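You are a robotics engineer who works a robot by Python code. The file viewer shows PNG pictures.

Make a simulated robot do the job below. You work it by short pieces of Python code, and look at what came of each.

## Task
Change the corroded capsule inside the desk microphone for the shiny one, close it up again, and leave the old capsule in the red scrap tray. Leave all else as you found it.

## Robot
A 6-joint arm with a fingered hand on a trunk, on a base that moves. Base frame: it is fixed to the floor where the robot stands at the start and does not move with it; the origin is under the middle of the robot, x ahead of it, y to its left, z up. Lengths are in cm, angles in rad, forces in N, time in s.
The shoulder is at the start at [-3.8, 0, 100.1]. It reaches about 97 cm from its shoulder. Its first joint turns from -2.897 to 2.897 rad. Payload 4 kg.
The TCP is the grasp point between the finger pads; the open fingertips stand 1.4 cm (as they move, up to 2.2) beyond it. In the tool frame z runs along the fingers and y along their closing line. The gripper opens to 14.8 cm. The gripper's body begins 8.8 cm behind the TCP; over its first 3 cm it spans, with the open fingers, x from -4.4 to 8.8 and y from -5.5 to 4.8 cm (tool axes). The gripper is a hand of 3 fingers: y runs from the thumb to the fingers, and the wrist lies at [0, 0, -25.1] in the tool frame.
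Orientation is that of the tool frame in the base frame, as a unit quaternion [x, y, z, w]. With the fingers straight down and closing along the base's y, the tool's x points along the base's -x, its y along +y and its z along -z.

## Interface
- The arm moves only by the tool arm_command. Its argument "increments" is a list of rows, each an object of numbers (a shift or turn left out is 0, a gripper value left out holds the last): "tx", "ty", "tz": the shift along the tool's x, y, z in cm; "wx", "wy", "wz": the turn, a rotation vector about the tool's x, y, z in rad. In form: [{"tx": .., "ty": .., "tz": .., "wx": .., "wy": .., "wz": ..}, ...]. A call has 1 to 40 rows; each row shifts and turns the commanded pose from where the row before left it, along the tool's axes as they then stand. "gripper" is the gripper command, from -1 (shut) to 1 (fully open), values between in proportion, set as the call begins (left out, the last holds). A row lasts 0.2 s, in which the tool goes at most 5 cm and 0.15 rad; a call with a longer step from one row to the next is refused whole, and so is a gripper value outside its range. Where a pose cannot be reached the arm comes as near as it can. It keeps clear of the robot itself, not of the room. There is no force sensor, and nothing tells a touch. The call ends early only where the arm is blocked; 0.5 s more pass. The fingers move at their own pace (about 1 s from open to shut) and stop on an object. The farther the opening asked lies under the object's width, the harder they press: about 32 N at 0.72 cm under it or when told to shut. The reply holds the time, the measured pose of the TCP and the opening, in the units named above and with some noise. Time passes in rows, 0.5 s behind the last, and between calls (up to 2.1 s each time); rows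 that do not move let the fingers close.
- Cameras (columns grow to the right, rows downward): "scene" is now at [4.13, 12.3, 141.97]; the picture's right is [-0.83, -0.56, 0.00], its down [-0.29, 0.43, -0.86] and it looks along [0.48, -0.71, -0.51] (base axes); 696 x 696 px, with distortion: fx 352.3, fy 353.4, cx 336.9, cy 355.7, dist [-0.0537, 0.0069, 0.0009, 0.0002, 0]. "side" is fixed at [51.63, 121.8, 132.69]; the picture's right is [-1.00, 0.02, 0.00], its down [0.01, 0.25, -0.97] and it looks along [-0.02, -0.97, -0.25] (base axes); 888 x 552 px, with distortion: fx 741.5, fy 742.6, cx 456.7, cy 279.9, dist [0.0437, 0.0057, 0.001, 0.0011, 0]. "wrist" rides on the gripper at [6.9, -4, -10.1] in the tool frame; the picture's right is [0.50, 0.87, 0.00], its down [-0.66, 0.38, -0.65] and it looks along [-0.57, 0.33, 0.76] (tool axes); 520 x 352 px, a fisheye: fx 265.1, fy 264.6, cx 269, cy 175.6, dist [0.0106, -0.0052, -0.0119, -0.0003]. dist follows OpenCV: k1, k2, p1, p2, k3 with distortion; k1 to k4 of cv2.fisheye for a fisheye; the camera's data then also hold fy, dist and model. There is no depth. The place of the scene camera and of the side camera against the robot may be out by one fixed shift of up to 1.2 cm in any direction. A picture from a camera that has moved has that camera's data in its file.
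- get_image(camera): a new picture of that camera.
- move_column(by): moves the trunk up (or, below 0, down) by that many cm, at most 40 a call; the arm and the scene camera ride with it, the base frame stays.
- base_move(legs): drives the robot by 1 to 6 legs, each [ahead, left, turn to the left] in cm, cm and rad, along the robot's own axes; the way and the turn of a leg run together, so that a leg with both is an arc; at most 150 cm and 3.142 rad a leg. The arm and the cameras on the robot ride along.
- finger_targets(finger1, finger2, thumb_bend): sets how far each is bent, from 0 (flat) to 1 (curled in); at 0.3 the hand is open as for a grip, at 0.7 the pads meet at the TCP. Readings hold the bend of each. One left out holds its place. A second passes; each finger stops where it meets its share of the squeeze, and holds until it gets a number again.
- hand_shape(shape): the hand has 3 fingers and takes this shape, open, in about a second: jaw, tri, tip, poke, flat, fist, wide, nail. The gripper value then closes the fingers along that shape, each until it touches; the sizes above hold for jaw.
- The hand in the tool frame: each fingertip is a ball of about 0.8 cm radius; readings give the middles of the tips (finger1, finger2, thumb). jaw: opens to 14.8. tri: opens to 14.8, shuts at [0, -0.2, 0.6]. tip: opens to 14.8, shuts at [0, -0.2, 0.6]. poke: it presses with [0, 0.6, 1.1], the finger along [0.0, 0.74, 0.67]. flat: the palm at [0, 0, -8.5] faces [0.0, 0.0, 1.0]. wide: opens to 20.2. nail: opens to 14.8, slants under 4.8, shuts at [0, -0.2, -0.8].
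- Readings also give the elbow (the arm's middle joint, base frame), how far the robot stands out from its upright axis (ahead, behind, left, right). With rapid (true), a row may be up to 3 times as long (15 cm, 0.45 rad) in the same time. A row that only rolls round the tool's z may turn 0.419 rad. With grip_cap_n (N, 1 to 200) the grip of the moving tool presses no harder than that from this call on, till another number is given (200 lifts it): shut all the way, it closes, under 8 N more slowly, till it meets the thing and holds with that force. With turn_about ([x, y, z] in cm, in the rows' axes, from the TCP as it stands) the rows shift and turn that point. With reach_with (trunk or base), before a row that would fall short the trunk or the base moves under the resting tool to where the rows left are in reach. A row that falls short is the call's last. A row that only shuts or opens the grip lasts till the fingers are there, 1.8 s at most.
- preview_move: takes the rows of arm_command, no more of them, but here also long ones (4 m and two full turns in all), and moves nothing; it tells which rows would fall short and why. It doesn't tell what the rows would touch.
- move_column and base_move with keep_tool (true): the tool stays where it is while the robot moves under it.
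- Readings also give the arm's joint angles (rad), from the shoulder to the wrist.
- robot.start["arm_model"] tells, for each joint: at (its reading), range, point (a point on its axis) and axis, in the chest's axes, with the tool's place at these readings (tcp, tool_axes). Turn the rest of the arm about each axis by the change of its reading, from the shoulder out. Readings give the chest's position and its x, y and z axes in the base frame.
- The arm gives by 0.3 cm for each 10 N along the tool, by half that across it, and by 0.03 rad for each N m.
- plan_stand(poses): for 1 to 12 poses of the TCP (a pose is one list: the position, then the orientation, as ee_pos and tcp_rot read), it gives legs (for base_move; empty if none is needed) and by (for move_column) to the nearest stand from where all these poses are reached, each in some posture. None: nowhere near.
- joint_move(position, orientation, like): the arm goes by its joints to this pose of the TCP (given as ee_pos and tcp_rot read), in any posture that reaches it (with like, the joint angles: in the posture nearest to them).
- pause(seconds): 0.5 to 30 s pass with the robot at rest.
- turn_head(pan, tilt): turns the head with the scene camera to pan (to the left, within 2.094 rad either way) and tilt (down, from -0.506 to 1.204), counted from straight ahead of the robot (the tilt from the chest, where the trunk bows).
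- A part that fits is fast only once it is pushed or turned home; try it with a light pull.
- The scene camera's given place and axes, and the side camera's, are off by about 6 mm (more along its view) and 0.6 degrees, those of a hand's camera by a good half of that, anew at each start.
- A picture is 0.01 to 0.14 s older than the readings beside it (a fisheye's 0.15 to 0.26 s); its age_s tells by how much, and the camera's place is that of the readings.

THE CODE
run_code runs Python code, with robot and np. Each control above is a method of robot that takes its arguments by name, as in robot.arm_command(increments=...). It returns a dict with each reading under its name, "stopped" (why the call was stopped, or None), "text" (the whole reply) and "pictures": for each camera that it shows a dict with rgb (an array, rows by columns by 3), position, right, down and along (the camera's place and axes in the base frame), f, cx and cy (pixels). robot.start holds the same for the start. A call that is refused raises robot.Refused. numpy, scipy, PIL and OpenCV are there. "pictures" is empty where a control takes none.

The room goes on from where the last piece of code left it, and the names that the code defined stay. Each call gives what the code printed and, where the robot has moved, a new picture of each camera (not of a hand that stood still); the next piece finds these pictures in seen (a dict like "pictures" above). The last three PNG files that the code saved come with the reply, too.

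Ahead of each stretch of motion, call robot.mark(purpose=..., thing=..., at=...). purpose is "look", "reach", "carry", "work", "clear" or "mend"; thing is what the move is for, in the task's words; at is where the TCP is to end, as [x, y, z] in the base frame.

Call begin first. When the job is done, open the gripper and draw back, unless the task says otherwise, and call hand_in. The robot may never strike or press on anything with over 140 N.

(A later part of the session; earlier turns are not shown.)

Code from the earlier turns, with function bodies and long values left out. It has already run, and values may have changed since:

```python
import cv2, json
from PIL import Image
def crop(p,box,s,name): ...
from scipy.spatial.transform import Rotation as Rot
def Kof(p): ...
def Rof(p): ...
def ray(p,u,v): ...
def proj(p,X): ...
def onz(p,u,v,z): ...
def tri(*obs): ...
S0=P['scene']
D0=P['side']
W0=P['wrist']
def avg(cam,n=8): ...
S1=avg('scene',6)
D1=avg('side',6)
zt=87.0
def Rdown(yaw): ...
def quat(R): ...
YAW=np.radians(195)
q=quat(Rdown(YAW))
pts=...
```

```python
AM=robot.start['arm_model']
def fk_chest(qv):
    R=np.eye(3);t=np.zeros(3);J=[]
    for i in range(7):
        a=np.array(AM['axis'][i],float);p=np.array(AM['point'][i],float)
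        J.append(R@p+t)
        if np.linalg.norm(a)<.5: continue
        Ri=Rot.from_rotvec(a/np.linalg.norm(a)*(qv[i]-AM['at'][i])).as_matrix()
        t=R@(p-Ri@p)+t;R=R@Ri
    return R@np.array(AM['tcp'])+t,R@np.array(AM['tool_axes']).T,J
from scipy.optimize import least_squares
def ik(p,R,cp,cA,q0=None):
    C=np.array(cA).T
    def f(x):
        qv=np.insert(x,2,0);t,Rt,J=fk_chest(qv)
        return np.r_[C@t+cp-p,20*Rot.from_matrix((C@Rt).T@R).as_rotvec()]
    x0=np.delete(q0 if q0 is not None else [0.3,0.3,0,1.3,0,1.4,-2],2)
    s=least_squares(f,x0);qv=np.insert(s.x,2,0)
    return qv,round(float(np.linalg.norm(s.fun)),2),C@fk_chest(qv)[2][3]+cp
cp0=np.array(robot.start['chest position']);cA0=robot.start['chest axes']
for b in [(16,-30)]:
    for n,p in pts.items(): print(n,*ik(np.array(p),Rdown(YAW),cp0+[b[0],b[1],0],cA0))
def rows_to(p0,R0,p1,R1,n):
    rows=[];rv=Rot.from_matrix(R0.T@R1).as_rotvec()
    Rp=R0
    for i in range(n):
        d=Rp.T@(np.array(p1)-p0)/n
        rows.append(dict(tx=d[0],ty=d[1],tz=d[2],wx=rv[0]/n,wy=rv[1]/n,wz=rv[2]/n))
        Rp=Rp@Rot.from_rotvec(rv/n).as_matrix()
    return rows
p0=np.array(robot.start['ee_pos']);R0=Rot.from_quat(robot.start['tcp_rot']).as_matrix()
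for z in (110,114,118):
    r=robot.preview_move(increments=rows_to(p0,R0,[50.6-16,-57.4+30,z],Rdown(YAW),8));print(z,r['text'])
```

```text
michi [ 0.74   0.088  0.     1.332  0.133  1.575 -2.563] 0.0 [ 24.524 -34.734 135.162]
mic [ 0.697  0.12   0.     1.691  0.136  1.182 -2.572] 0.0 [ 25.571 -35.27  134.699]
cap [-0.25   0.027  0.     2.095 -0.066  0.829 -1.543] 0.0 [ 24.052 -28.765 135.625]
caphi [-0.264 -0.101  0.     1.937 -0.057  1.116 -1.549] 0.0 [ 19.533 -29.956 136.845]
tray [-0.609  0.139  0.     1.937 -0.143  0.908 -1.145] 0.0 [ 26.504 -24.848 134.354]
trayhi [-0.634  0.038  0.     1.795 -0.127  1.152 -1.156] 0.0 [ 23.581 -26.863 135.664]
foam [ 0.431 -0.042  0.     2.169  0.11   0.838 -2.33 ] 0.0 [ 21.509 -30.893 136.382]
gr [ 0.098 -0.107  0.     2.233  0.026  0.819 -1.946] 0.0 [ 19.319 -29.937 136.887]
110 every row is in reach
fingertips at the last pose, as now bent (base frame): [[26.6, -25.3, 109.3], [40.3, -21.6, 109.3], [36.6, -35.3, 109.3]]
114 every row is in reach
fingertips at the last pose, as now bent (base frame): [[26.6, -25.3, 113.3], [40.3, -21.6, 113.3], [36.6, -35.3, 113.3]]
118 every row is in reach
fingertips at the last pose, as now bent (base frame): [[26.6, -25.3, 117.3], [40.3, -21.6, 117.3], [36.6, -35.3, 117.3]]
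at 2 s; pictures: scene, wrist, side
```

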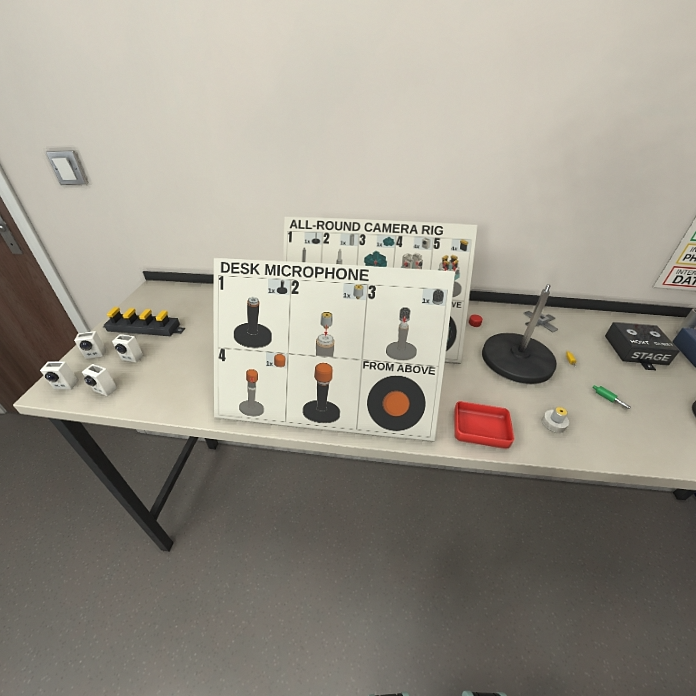

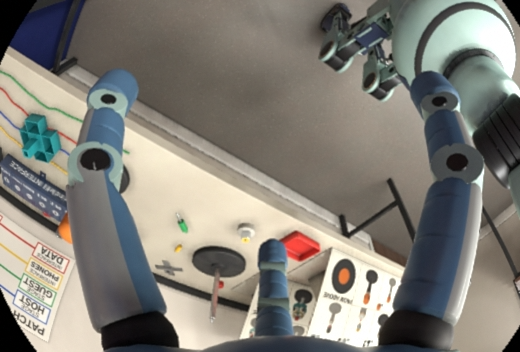

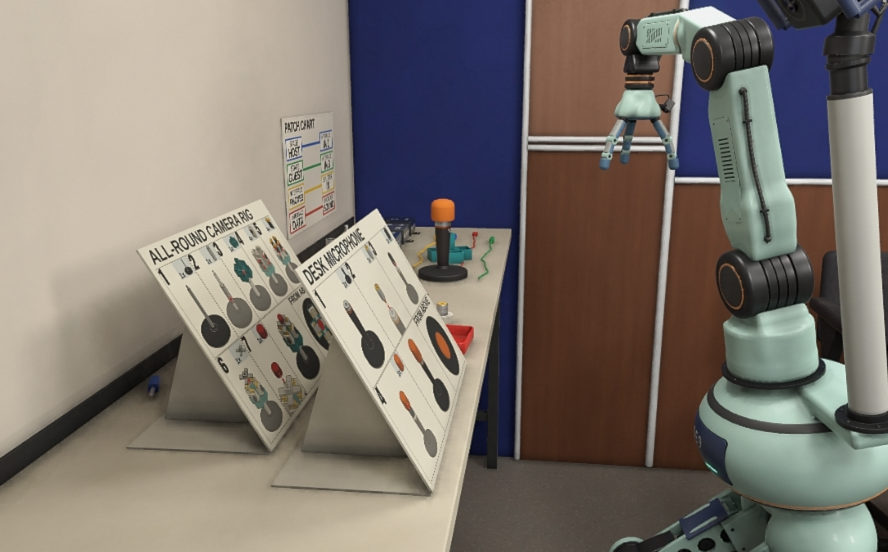

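```python
for n in ('tray','trayhi'):
    p=np.array(pts[n])-[12,-33,0]
    print(n,robot.preview_move(increments=rows_to(p0,R0,p,Rdown(YAW),8))['text'].split('\n')[0])
robot.mark(purpose='reach',thing='foam cap of the desk microphone',at=[50.6,-57.4,103.5])
r=robot.base_move(legs=[[12.4,-33,0]])
print(r['text'])
r=robot.turn_head(pan=-0.72,tilt=0.80)
print(r['text'])
```

```text
tray would fall short: row 2, 3, 4, 5, 6, 7, 8 (row 2: the arm would meet the robot's body; short by 6.1 cm and 0.017 rad; another posture of the arm reaches the last pose; with reach_with the robot looks for a place from which the rows are in reach)
trayhi would fall short: row 2, 3, 4, 5, 6, 7, 8 (row 2: the arm would meet the robot's body; short by 5.8 cm and 0.017 rad; another posture of the arm reaches the last pose; with reach_with the robot looks for a place from which the rows are in reach)
time: 5.2
ee_pos: [21.4, -69.44, 116.27]
tcp_rot: [0.003, 1.0, 0.0, -0.001]
grip_width: 14.81
shape: jaw
bend: [0.3, 0.3, 0.3]
fingertips: [[7.06, 4.13, 0.64], [-7.11, 4.14, 0.62], [-0.04, -8.24, 0.64]]
joint angles: [1.435, -0.005, 0.0, 1.524, 0.195, 1.595, -2.998]
elbow: [15.93, -35.56, 136.48]
trunk travel left (down, up): [-15.0, 16.7]
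robot x, y, heading: [11.69, -31.8, -0.007]
stands out: [26.0, 31.6, 33.5, 46.7]
chest position: [5.28, -31.85, 100.51]
chest axes: [[0.9806, -0.007, -0.1959], [0.0071, 1.0, -0.0001], [0.1959, -0.0012, 0.9806]]
head pan, tilt: [0.0, 0.698]
time: 6.7
ee_pos: [21.43, -69.49, 116.26]
tcp_rot: [0.003, 1.0, 0.0, -0.001]
grip_width: 14.81
shape: jaw
bend: [0.3, 0.3, 0.3]
fingertips: [[7.06, 4.13, 0.64], [-7.11, 4.14, 0.62], [-0.04, -8.24, 0.64]]
joint angles: [1.435, -0.005, 0.0, 1.524, 0.195, 1.595, -2.998]
elbow: [15.88, -35.33, 136.9]
trunk travel left (down, up): [-15.0, 16.7]
robot x, y, heading: [11.7, -31.83, -0.007]
stands out: [26.0, 31.6, 35.9, 46.7]
chest position: [5.31, -31.89, 100.51]
chest axes: [[0.9806, -0.0069, -0.196], [0.007, 1.0, 0.0], [0.196, -0.0014, 0.9806]]
head pan, tilt: [-0.721, 0.799]
at 7 s; pictures: scene, wrist, side
```

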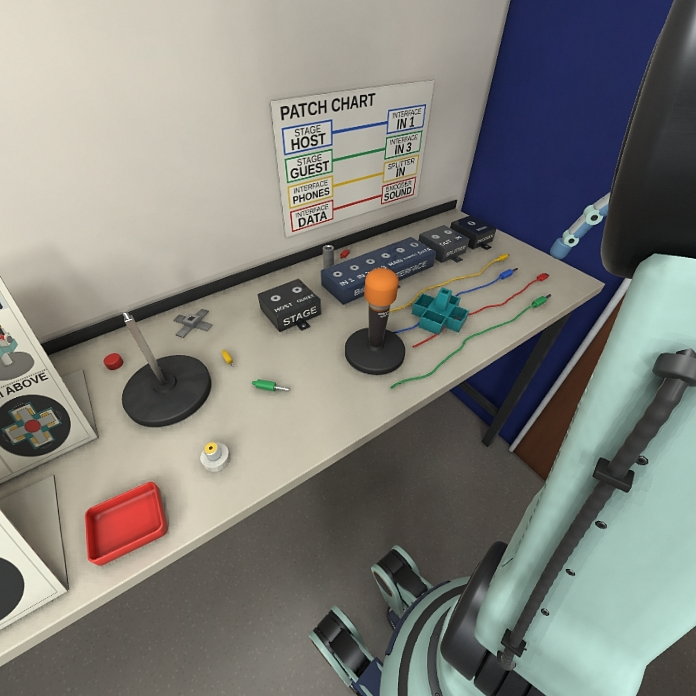

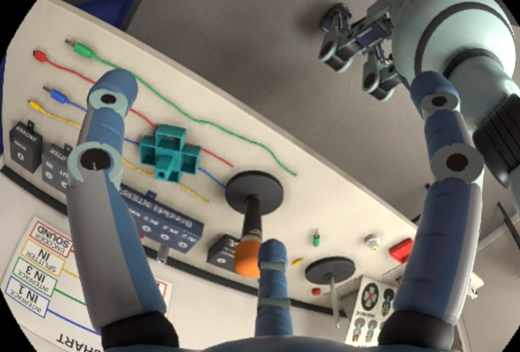

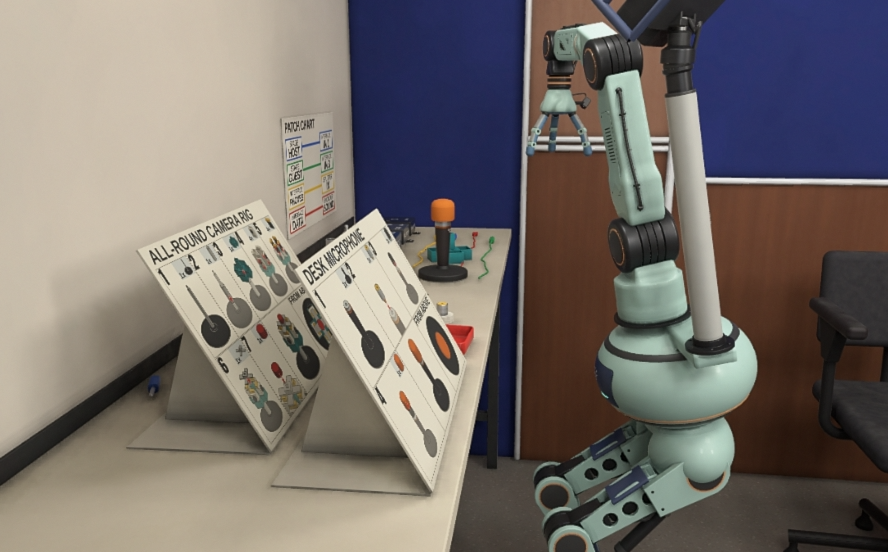

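```python
def state():
    r=robot.get_image(camera='side'); return r
st=state(); print([k for k in st])
pc=np.array(r['ee_pos']);Rc=Rot.from_quat(r['tcp_rot']).as_matrix()
RW=Rdown(YAW)
rows=rows_to(pc,Rc,pts['michi'],RW,4)+rows_to(np.array(pts['michi']),RW,pts['mic'],RW,2)+rows_to(np.array(pts['mic']),RW,pts['foam'],RW,2)+rows_to(np.array(pts['foam']),RW,pts['trayhi'],RW,4)+rows_to(np.array(pts['trayhi']),RW,pts['tray'],RW,2)+rows_to(np.array(pts['tray']),RW,pts['cap'],RW,2)
print(robot.preview_move(increments=rows)['text'])
S2=avg('scene',8);W2=avg('wrist',8)
crop(S2,(335,255,425,385),9,'a.png')
crop(S2,(190,430,240,480),16,'b.png')
crop(W2,(210,155,310,290),8,'c.png')
```

```text
['stopped', 'text', 'taken', 'pictures']
every row is in reach
fingertips at the last pose, as now bent (base frame): [[43.2, -18.9, 89.4], [56.9, -15.2, 89.5], [53.2, -29.0, 89.5]]
at 7 s; pictures: scene, wrist, side, a.png, b.png, c.png
```

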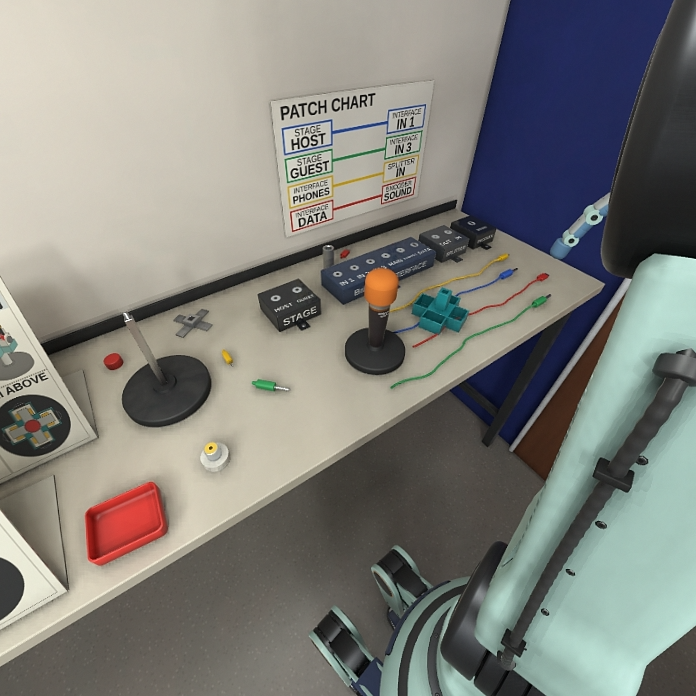

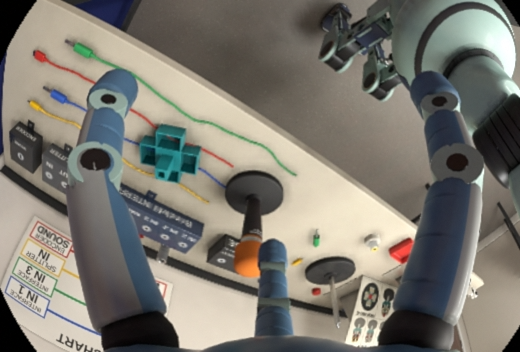

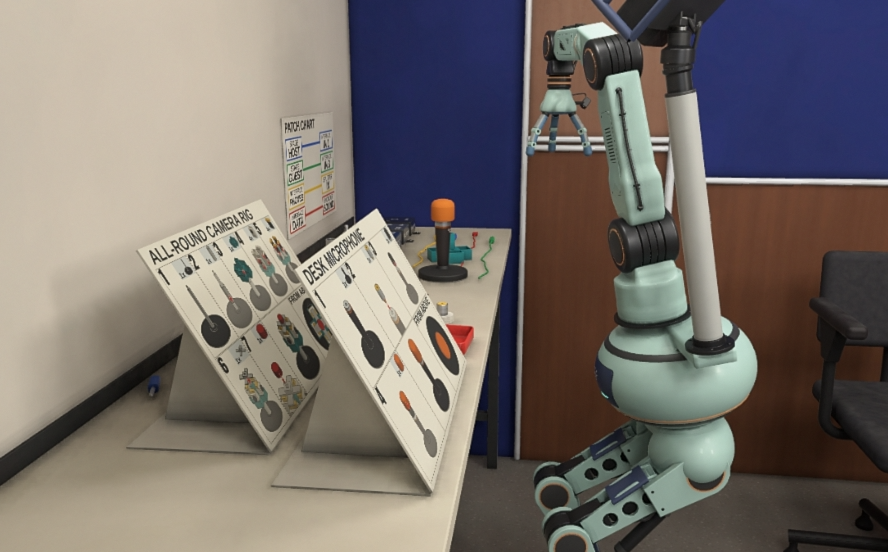

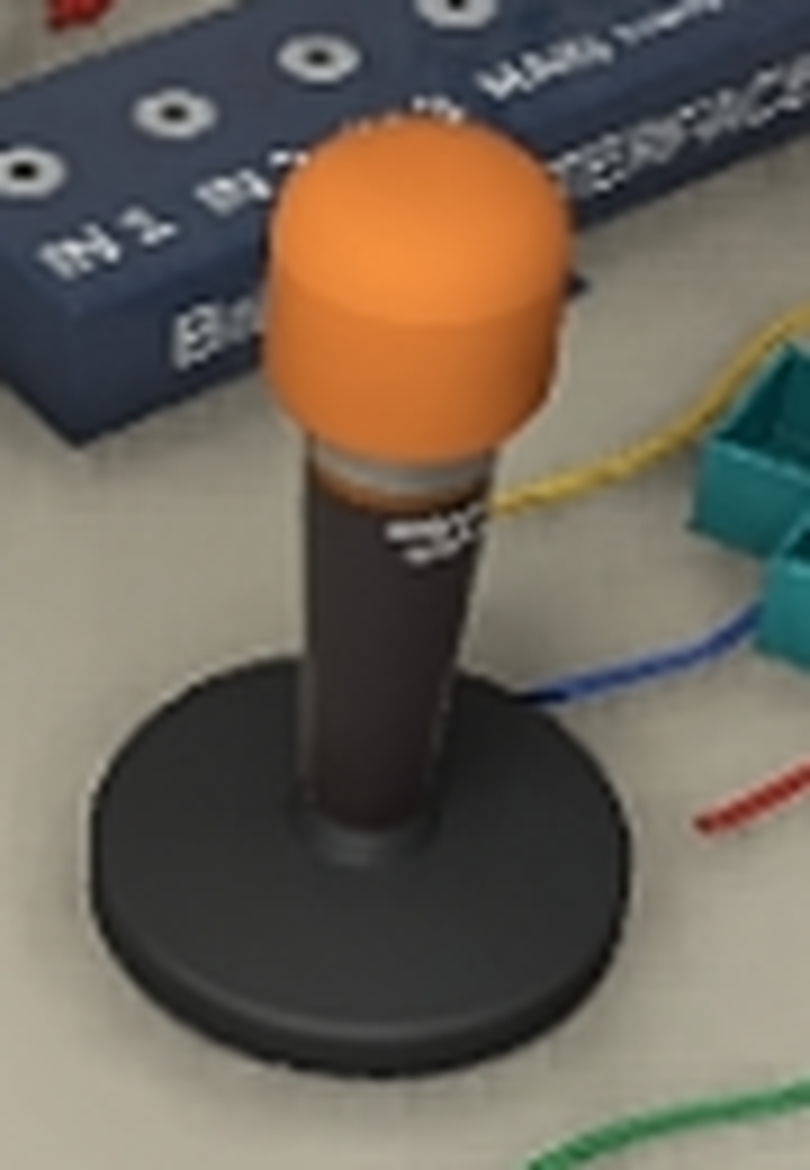

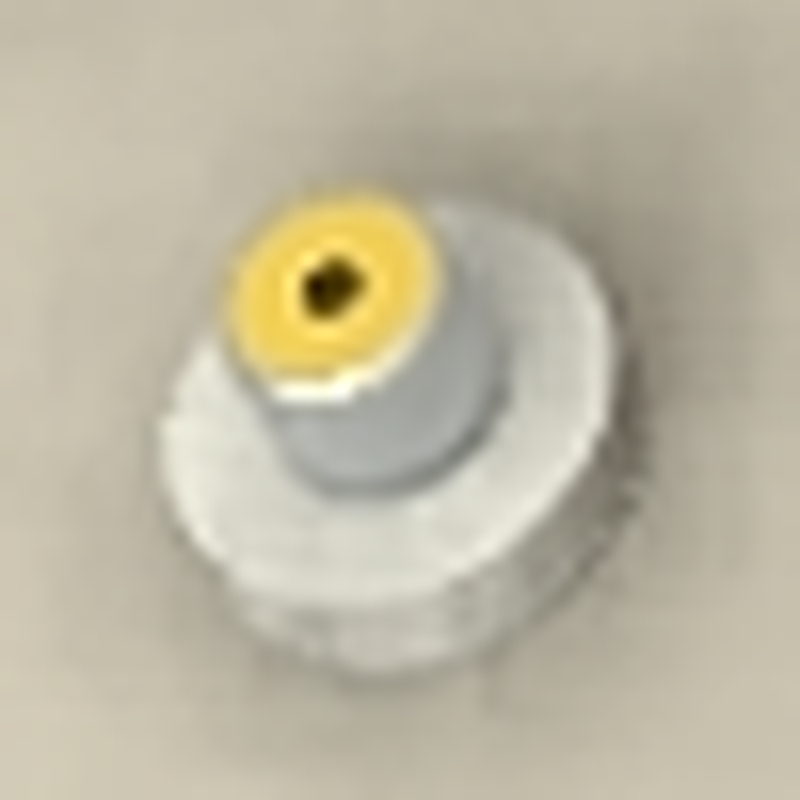

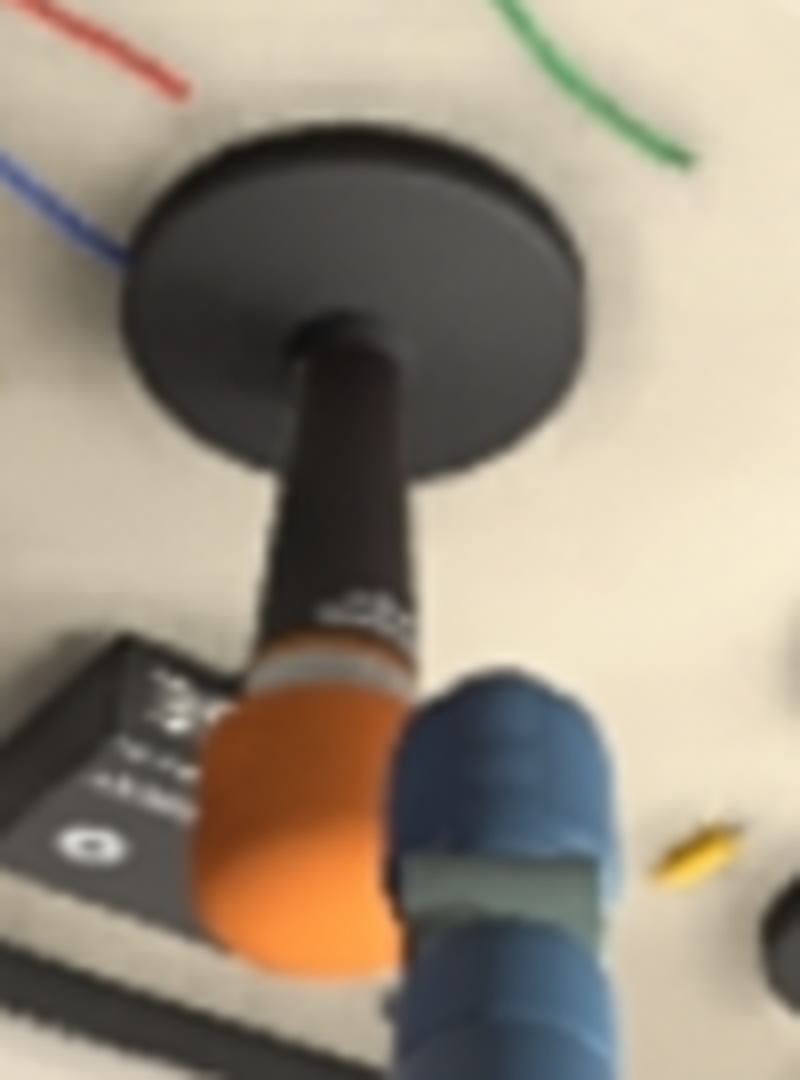

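```python
def Z(p,x0,y0,s,u,v): return (p,x0+u/s-.5,y0+v/s-.5)
print('base top centre',tri(Z(S2,335,255,9,361,843),Z(W2,210,155,8,352,318),Z(D1,400,185,7,301,597),Z(S0,300,290,11,446,830)))
print('cable end',tri(Z(S2,335,255,9,697,825),Z(W2,210,155,8,188,94)))
print('cap',tri(Z(S2,190,430,16,332,288),Z(D1,400,185,7,297,830),Z(S1,445,370,6,699,246),Z(S0,140,410,8,806,199)))
class C: pass
cmd=C(); cmd.p=np.array([21.42,-69.47,116.27]); cmd.R=Rot.from_quat([0.003,1.0,0.0,-0.001]).as_matrix()
LOG=[]
def G(w): return float(np.clip(w/7.4-1,-1,1))
def path_rows(wps,R1=None,vmax=4.0,amax=1.3,blend=2.5,vend=None,rot_frac=1.0):
    P=[cmd.p.copy()]+[np.array(w,float) for w in wps]
    pts_=[P[0]]
    for i in range(1,len(P)-1):
        a,b,c=P[i-1],P[i],P[i+1]
        la,lc=np.linalg.norm(b-a),np.linalg.norm(c-b)
        r_=min(blend,la*.49,lc*.49)
        s_,e_=b+(a-b)/la*r_,b+(c-b)/lc*r_
        pts_+=[(1-t)**2*s_+2*t*(1-t)*b+t*t*e_ for t in np.linspace(0,1,12)]
    pts_.append(P[-1]);pts_=np.array(pts_)
    s=np.r_[0,np.cumsum(np.linalg.norm(np.diff(pts_,axis=0),axis=1))];L=s[-1]
    R1=cmd.R if R1 is None else R1
    rv=Rot.from_matrix(cmd.R.T@R1).as_rotvec()
    if L>1e-6:
        ss=np.linspace(0,L,600);mid=(ss[1:]+ss[:-1])/2
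        v=np.minimum(vmax,np.minimum(np.sqrt(2*amax*mid),np.sqrt(2*amax*(L-mid))))
        if vend is not None:
            v=np.minimum(v,np.sqrt(vend[1]**2+2*amax*np.maximum(0,L-vend[0]-mid)))
        T=np.r_[0,np.cumsum(np.diff(ss)/v)]
        n=max(1,int(np.ceil(T[-1])),int(np.ceil(np.linalg.norm(rv)/0.09)))
        sk=np.interp(np.linspace(0,T[-1],n+1),T,ss)
        Q=np.stack([np.interp(sk,s,pts_[:,k]) for k in range(3)],1)
    else:
        n=max(1,int(np.ceil(np.linalg.norm(rv)/0.09)));Q=np.tile(P[0],(n+1,1))
    f=np.clip(np.linspace(0,1,n+1)/rot_frac,0,1);f=f*f*(3-2*f)
    rows=[];Rp=cmd.R
    for i in range(n):
        d=Rp.T@(Q[i+1]-Q[i]);w=rv*(f[i+1]-f[i])
        rows.append(dict(tx=float(d[0]),ty=float(d[1]),tz=float(d[2]),wx=float(w[0]),wy=float(w[1]),wz=float(w[2])))
        Rp=Rp@Rot.from_rotvec(w).as_matrix()
    return rows,P[-1],R1
def show(r):
    Rm=Rot.from_quat(r['tcp_rot']).as_matrix()
    print('t',r['time'],'stop',r['stopped'],'pos',r['ee_pos'],'err',np.array(r['ee_pos'])-cmd.p,'rot err',Rot.from_matrix(Rm@cmd.R.T).as_rotvec(),'w',r['grip_width'],'\n   tips',r['fingertips'],'bend',r['bend'],'chest',r['chest position'])
def go(wps,R1=None,grip=None,cap=None,pre=0,post=0,**k):
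    rows,p1,R1=path_rows(wps,R1,**k)
    rows=[dict(tx=0.)]*pre+rows+[dict(tx=0.)]*post
    kw={}
    if grip is not None: kw['gripper']=grip
    if cap is not None: kw['grip_cap_n']=cap
    r=robot.arm_command(increments=rows,**kw)
    cmd.p=p1.copy();cmd.R=R1.copy();LOG.append(r);show(r)
    if r['stopped']: print(r['text'])
    return r
def grip(g,cap=None,n=1):
    kw={} if cap is None else dict(grip_cap_n=cap)
    r=robot.arm_command(increments=[dict(tx=0.)]*n,gripper=g,**kw);LOG.append(r);show(r);return r
robot.mark(purpose='reach',thing='foam cap of the desk microphone',at=[50.6,-57.4,104.0])
r=go([[44,-60,114.5],[50.6,-57.4,110.5]],RW,grip=G(9.5),blend=6)
print(r['text'])
```

```text
base top centre (array([ 50.342, -57.205,  88.627]), [0.24, 1.19, 0.83, 0.21])
cable end (array([ 45.752, -63.848,  87.575]), [0.6, 0.6])
cap (array([ 50.891, -20.824,  91.056]), [0.2, 0.35, 0.17, 0.17])
t 9.5 stop None pos [50.78, -57.36, 110.46] err [ 0.18  0.04 -0.04] rot err [-0.     0.002 -0.005] w 9.33 
   tips [[4.69, 2.89, 0.65], [-4.77, 2.83, 0.59], [0.05, -5.47, 0.63]] bend [0.45, 0.45, 0.45] chest [5.31, -31.89, 100.51]
time: 9.5
ee_pos: [50.78, -57.36, 110.46]
tcp_rot: [-0.128, 0.992, 0.0, -0.001]
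grip_width: 9.33
shape: jaw
bend: [0.45, 0.45, 0.45]
fingertips: [[4.69, 2.89, 0.65], [-4.77, 2.83, 0.59], [0.05, -5.47, 0.63]]
joint angles: [0.623, 0.138, 0.0, 1.353, 0.112, 1.491, -2.457]
elbow: [22.68, -37.38, 134.54]
joints allow a turn about the tool's z of: [5.411, -0.524]
trunk travel left (down, up): [-15.0, 16.7]
robot x, y, heading: [11.7, -31.83, -0.007]
stands out: [45.3, 31.6, 35.9, 33.3]
chest position: [5.31, -31.89, 100.51]
chest axes: [[0.9806, -0.0069, -0.1961], [0.007, 1.0, 0.0], [0.1961, -0.0014, 0.9806]]
head pan, tilt: [-0.721, 0.799]
at 9 s; pictures: scene, wrist, side
```

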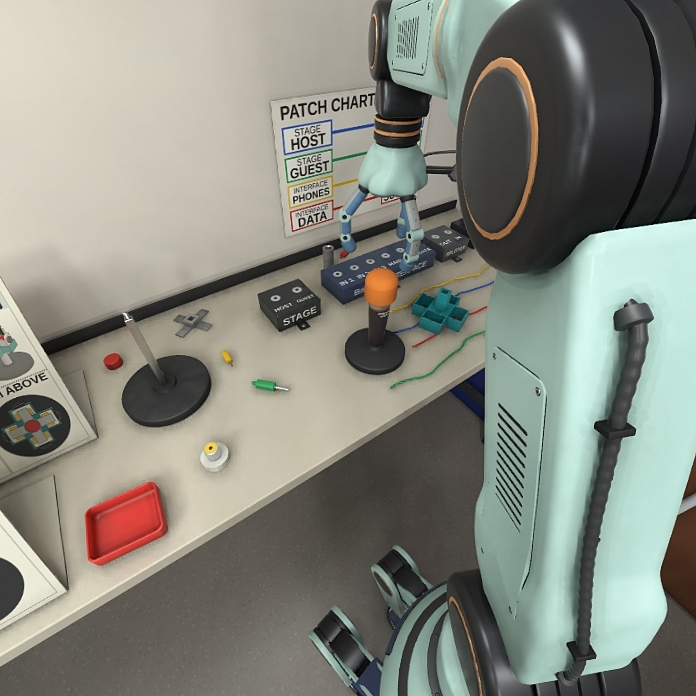

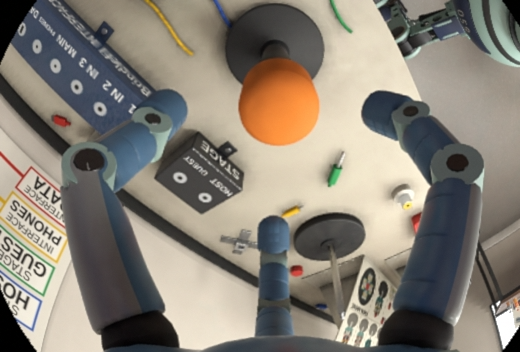

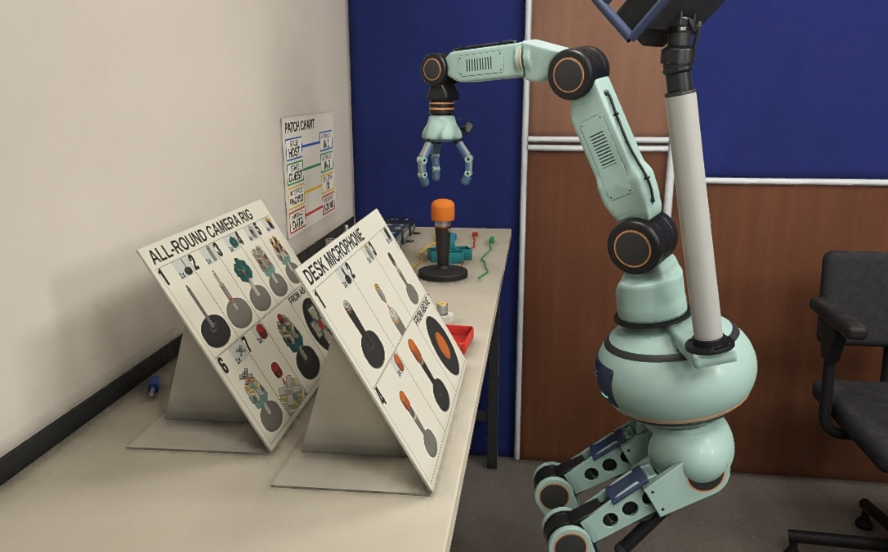

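```python
def snap(n=8):
    return {c:avg(c,n) for c in ('wrist','scene','side')}
def circ(c,r,n=72,R=np.eye(3)):
    a=np.linspace(0,2*np.pi,n+1);return np.array(c)+(np.stack([r*np.cos(a),r*np.sin(a),0*a],1))@R.T
def over(p,box,s,name,curves=(),dots=(),gain=1.0):
    im=Image.fromarray(np.clip(p['rgb']*float(gain),0,255).astype(np.uint8)).crop(box);im=np.array(im.resize((int(im.width*s),int(im.height*s)),Image.BICUBIC))
    for c in curves:
        uv=(proj(p,c)+.5-box[:2])*s
        cv2.polylines(im,[np.round(uv*16).astype(np.int32)],False,(0,255,0),1,cv2.LINE_AA,4)
    for d in dots:
        uv=(proj(p,d)+.5-box[:2])*s;cv2.drawMarker(im,(int(round(uv[0])),int(round(uv[1]))),(255,0,255),cv2.MARKER_CROSS,12,1)
    Image.fromarray(im).save(name)
def ball(p,c,r):
    d=c-p['position'];d/=np.linalg.norm(d);a=np.cross(d,[0.3,0.2,1]);a/=np.linalg.norm(a);return circ(c,r,R=np.stack([a,np.cross(d,a),d],1))
def tipsw(r):
    Rm=Rot.from_quat(r['tcp_rot']).as_matrix();return np.array(r['ee_pos'])+np.array(r['fingertips'])@Rm.T
A3=snap();r3=r
T=tipsw(r)
M=np.array([50.6,-57.4])
cv=[circ([*M,101.3],2.92),circ([*M,104.7],2.92),circ([*M,88.5],6.0)]
over(A3['wrist'],(120,0,440,270),4,'a.png',cv+[ball(A3['wrist'],t,.8) for t in T])
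over(A3['scene'],(325,200,435,385),7,'b.png',cv+[ball(A3['scene'],t,.8) for t in T])
over(A3['side'],(400,140,490,290),8,'c.png',cv+[ball(A3['side'],t,.8) for t in T])
print({k:v for k,v in A3['wrist'].items() if k!='rgb'})
```

```text
{'position': array([ 45.12, -62.9 , 120.47]), 'right': array([-0.703,  0.711,  0.   ]), 'down': array([0.54 , 0.533, 0.651]), 'along': array([ 0.463,  0.457, -0.759]), 'f': 265.1, 'cx': 269.0, 'cy': 175.6, 'fy': 264.6, 'dist': array([ 0.011, -0.005, -0.012, -0.   ]), 'model': 'fisheye', 'age_s': 0.22}
at 9 s; pictures: a.png, b.png, c.png
```

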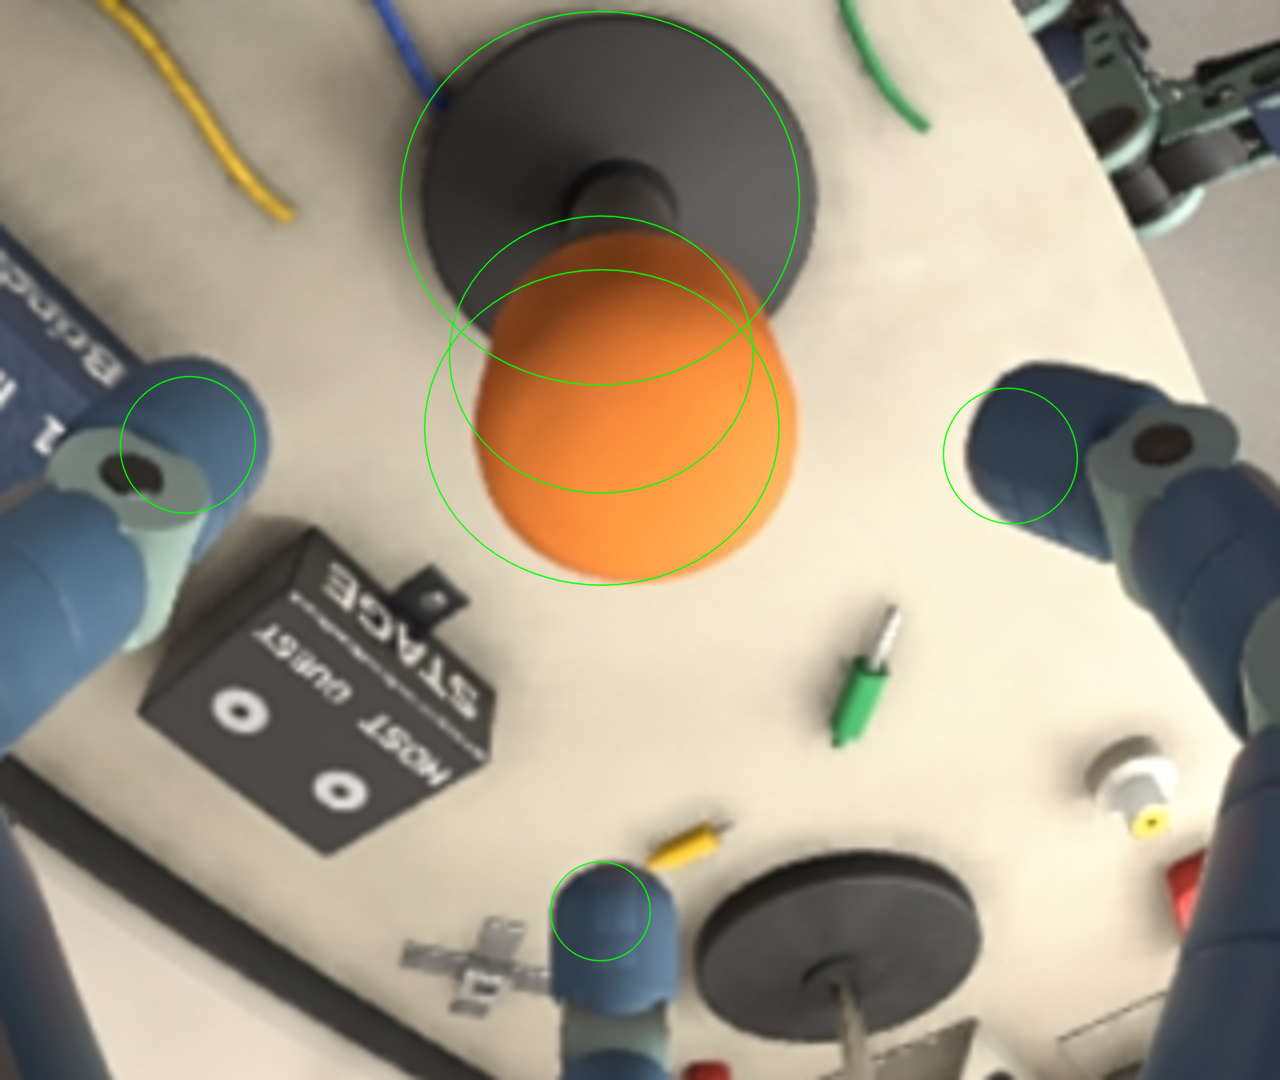

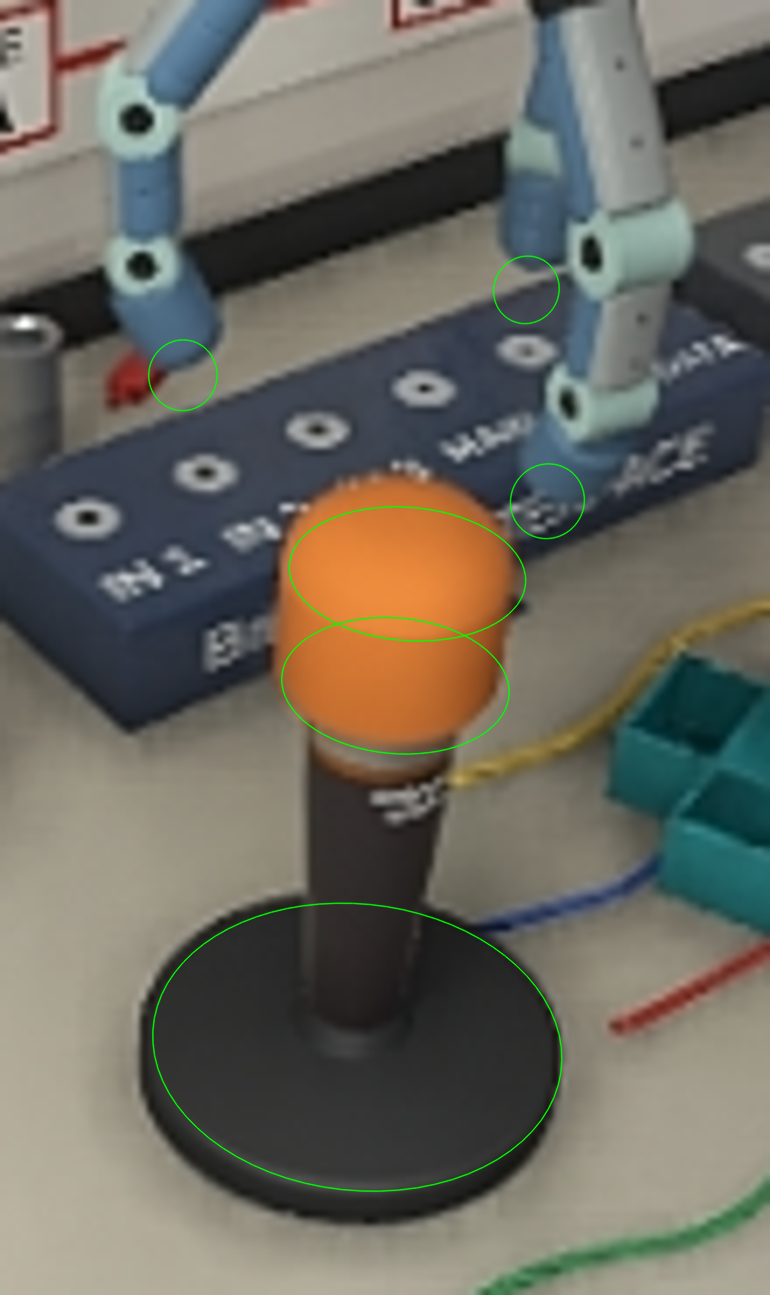

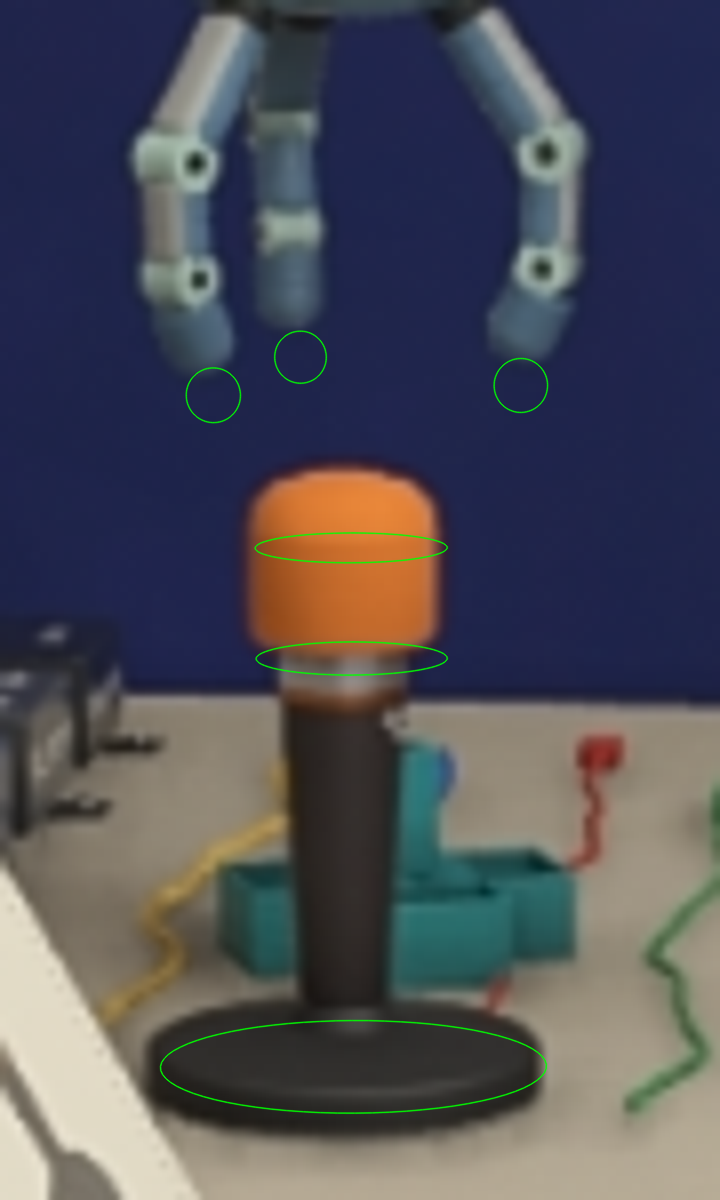

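```python
V=dict(S0=S0,S1=S1,S2=S2,S3=A3['scene'],D1=D1,D3=A3['side'],W0=W0,W2=W2,W3=A3['wrist'])
L0={}
L0['host']=tri((S2,275.5,298),(V['W3'],120+340/4,790/4))[0]
L0['guest']=tri((S2,296,291),(V['W3'],120+240/4,710/4))[0]
L0['cap']=np.array([50.89,-20.82,91.05])
for i,(u,v) in enumerate([(88,517),(205,472),(318,430),(424,388),(528,350)]):
    L0['j%d'%i]=onz(V['S3'],325+u/7-.5,200+v/7-.5,91.5)
L0['gend']=np.array([41.9,-53.06,87.6]);L0['rend']=np.array([45.75,-63.85,87.5])
L0['yend']=onz(V['W3'],120+290/4,215/4,87)
L0['knob']=onz(S2,113,358,89)
print(L0)
def montage(views,L,name,half=12,s=5,off=None):
    rows=[]
    for vn in views:
        p=V[vn];row=[]
        for ln,X in L.items():
            uv=proj(p,X) if off is None or (vn,ln) not in off else np.array(off[(vn,ln)])
            M_=np.array([[s,0,(half-uv[0])*s],[0,s,(half-uv[1])*s]],float)
            t=cv2.warpAffine(p['rgb'],M_,(2*half*s,2*half*s),flags=cv2.INTER_CUBIC)
            cv2.drawMarker(t,(half*s,half*s),(255,0,255) if off is None or (vn,ln) not in off else (0,255,0),cv2.MARKER_CROSS,8,1)
            cv2.putText(t,vn+' '+ln,(2,10),0,.35,(255,255,0),1);t[:,-1]=0;t[-1]=0
            row.append(t)
        rows.append(np.hstack(row))
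    Image.fromarray(np.vstack(rows)).save(name)
montage(['S0','S1','S2','D1','W0','W2','W3'],L0,'a.png')
```

```text
{'host': array([ 73.595, -49.342,  91.818]), 'guest': array([ 73.012, -54.562,  91.59 ]), 'cap': array([ 50.89, -20.82,  91.05]), 'j0': array([ 73.004, -66.82 ,  91.5  ]), 'j1': array([ 72.392, -71.918,  91.5  ]), 'j2': array([ 71.707, -77.02 ,  91.5  ]), 'j3': array([ 71.172, -82.183,  91.5  ]), 'j4': array([ 70.463, -87.324,  91.5  ]), 'gend': array([ 41.9 , -53.06,  87.6 ]), 'rend': array([ 45.75, -63.85,  87.5 ]), 'yend': array([ 57.744, -64.201,  87.   ]), 'knob': array([ 83.577, -15.4  ,  89.   ])}
at 9 s; pictures: a.png
```

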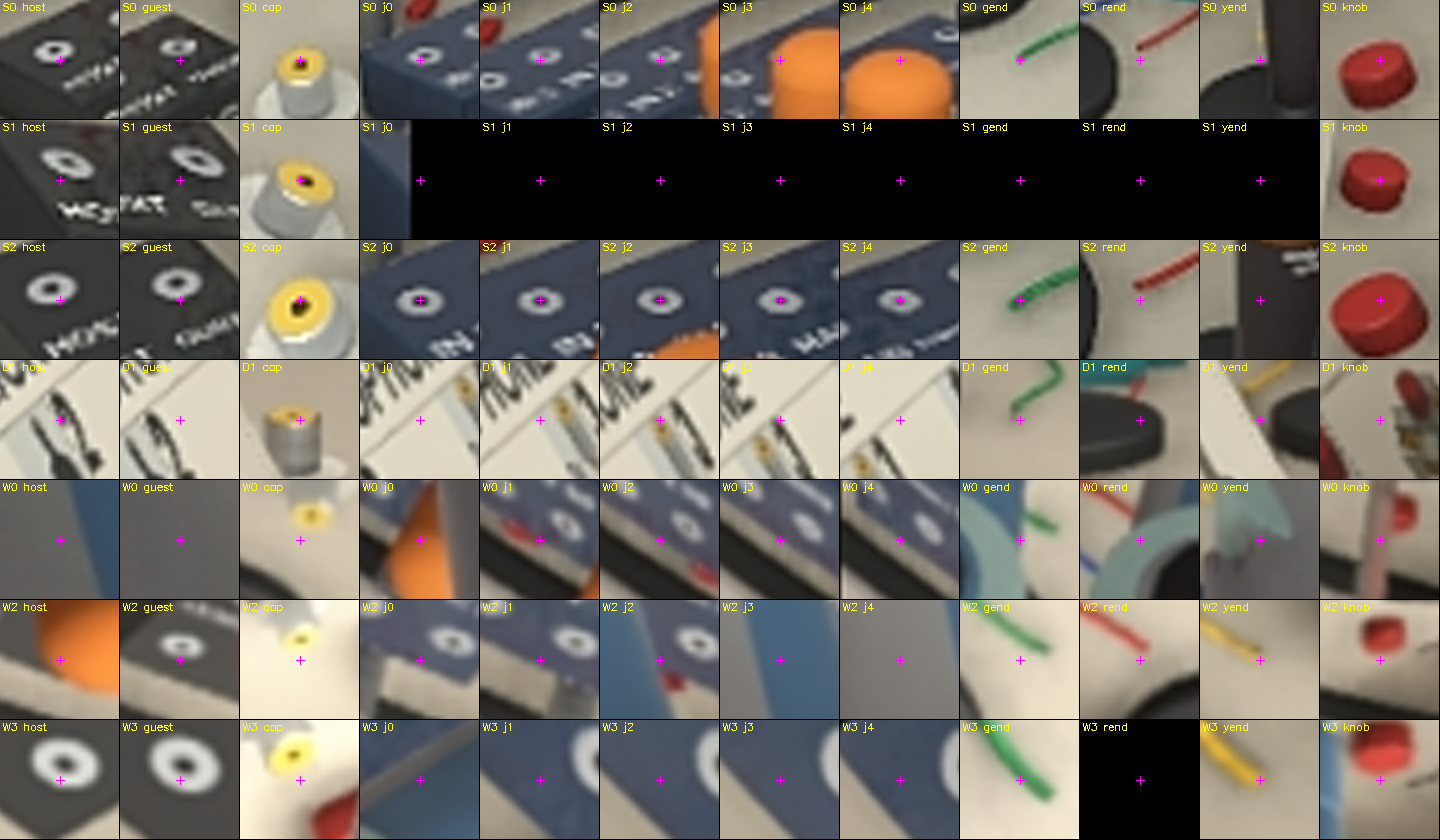

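```python
views=['S0','S1','S2','D1','W0','W2','W3']
picks={'S0':dict(host=(54,51),guest=(178,47),cap=(300,64),j0=(423,56),j1=(544,56),j2=(664,56),gend=(1020,56),rend=(1139,48)),
'S1':dict(host=(67,162),guest=(197,161),cap=(305,181)),
'S2':dict(host=(52,289),guest=(177,283),cap=(300,307),j0=(420,300),j1=(540,300),j2=(660,300),j3=(780,300),j4=(900,300),gend=(1012,307),rend=(1136,287)),
'D1':dict(cap=(292,415),gend=(1014,410)),
'W0':dict(cap=(311,516),j1=(567,525),j2=(688,526),j3=(808,527),j4=(928,526),gend=(1055,529)),
'W2':dict(guest=(181,645),cap=(301,639),j0=(452,642),j1=(575,642),j2=(698,642),gend=(1049,651),rend=(1147,648),yend=(1258,653)),
'W3':dict(host=(65,763),guest=(185,765),cap=(293,755),gend=(1050,797),yend=(1260,781),j1=(605,760),j2=(730,760),j3=(852,760),j4=(975,760))}
OBS={}
keys=list(L0)
def darkspot(p,uv,rad=1.6,sg=0.6):
    g=cv2.GaussianBlur(p['rgb'][...,:2].astype(np.float32).mean(2),(0,0),sg)
    s=10;h=int(rad*s)
    M_=np.array([[s,0,h-uv[0]*s],[0,s,h-uv[1]*s]],float)
    from scipy.ndimage import map_coordinates
    yy,xx=np.mgrid[-h:h+1,-h:h+1]/s
    t=map_coordinates(g,[yy+uv[1],xx+uv[0]],order=3);t[np.hypot(xx,yy)>rad]=999
    j,i=np.unravel_index(t.argmin(),t.shape)
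    if np.hypot(xx[j,i],yy[j,i])>rad-.15: return np.array(uv)
    return np.array([uv[0]+xx[j,i],uv[1]+yy[j,i]])
for vn,d in picks.items():
    for ln,(u,v) in d.items():
        uv=proj(V[vn],L0[ln])+(np.array([u,v])-[120*keys.index(ln)+60,120*views.index(vn)+60])/5
        if 'end' not in ln: uv=darkspot(V[vn],uv,2.5 if vn=='W3' else 0.9,0.8 if vn=='W3' else .3)
        OBS[(vn,ln)]=uv
montage(views,L0,'a.png',off=OBS)
over(V['W3'],(40,70,200,190),7,'b.png',[ball(V['W3'],t,.8) for t in T])
over(V['W3'],(345,70,505,190),7,'c.png',[ball(V['W3'],t,.8) for t in T])
```

```text
at 9 s; pictures: a.png, b.png, c.png
```

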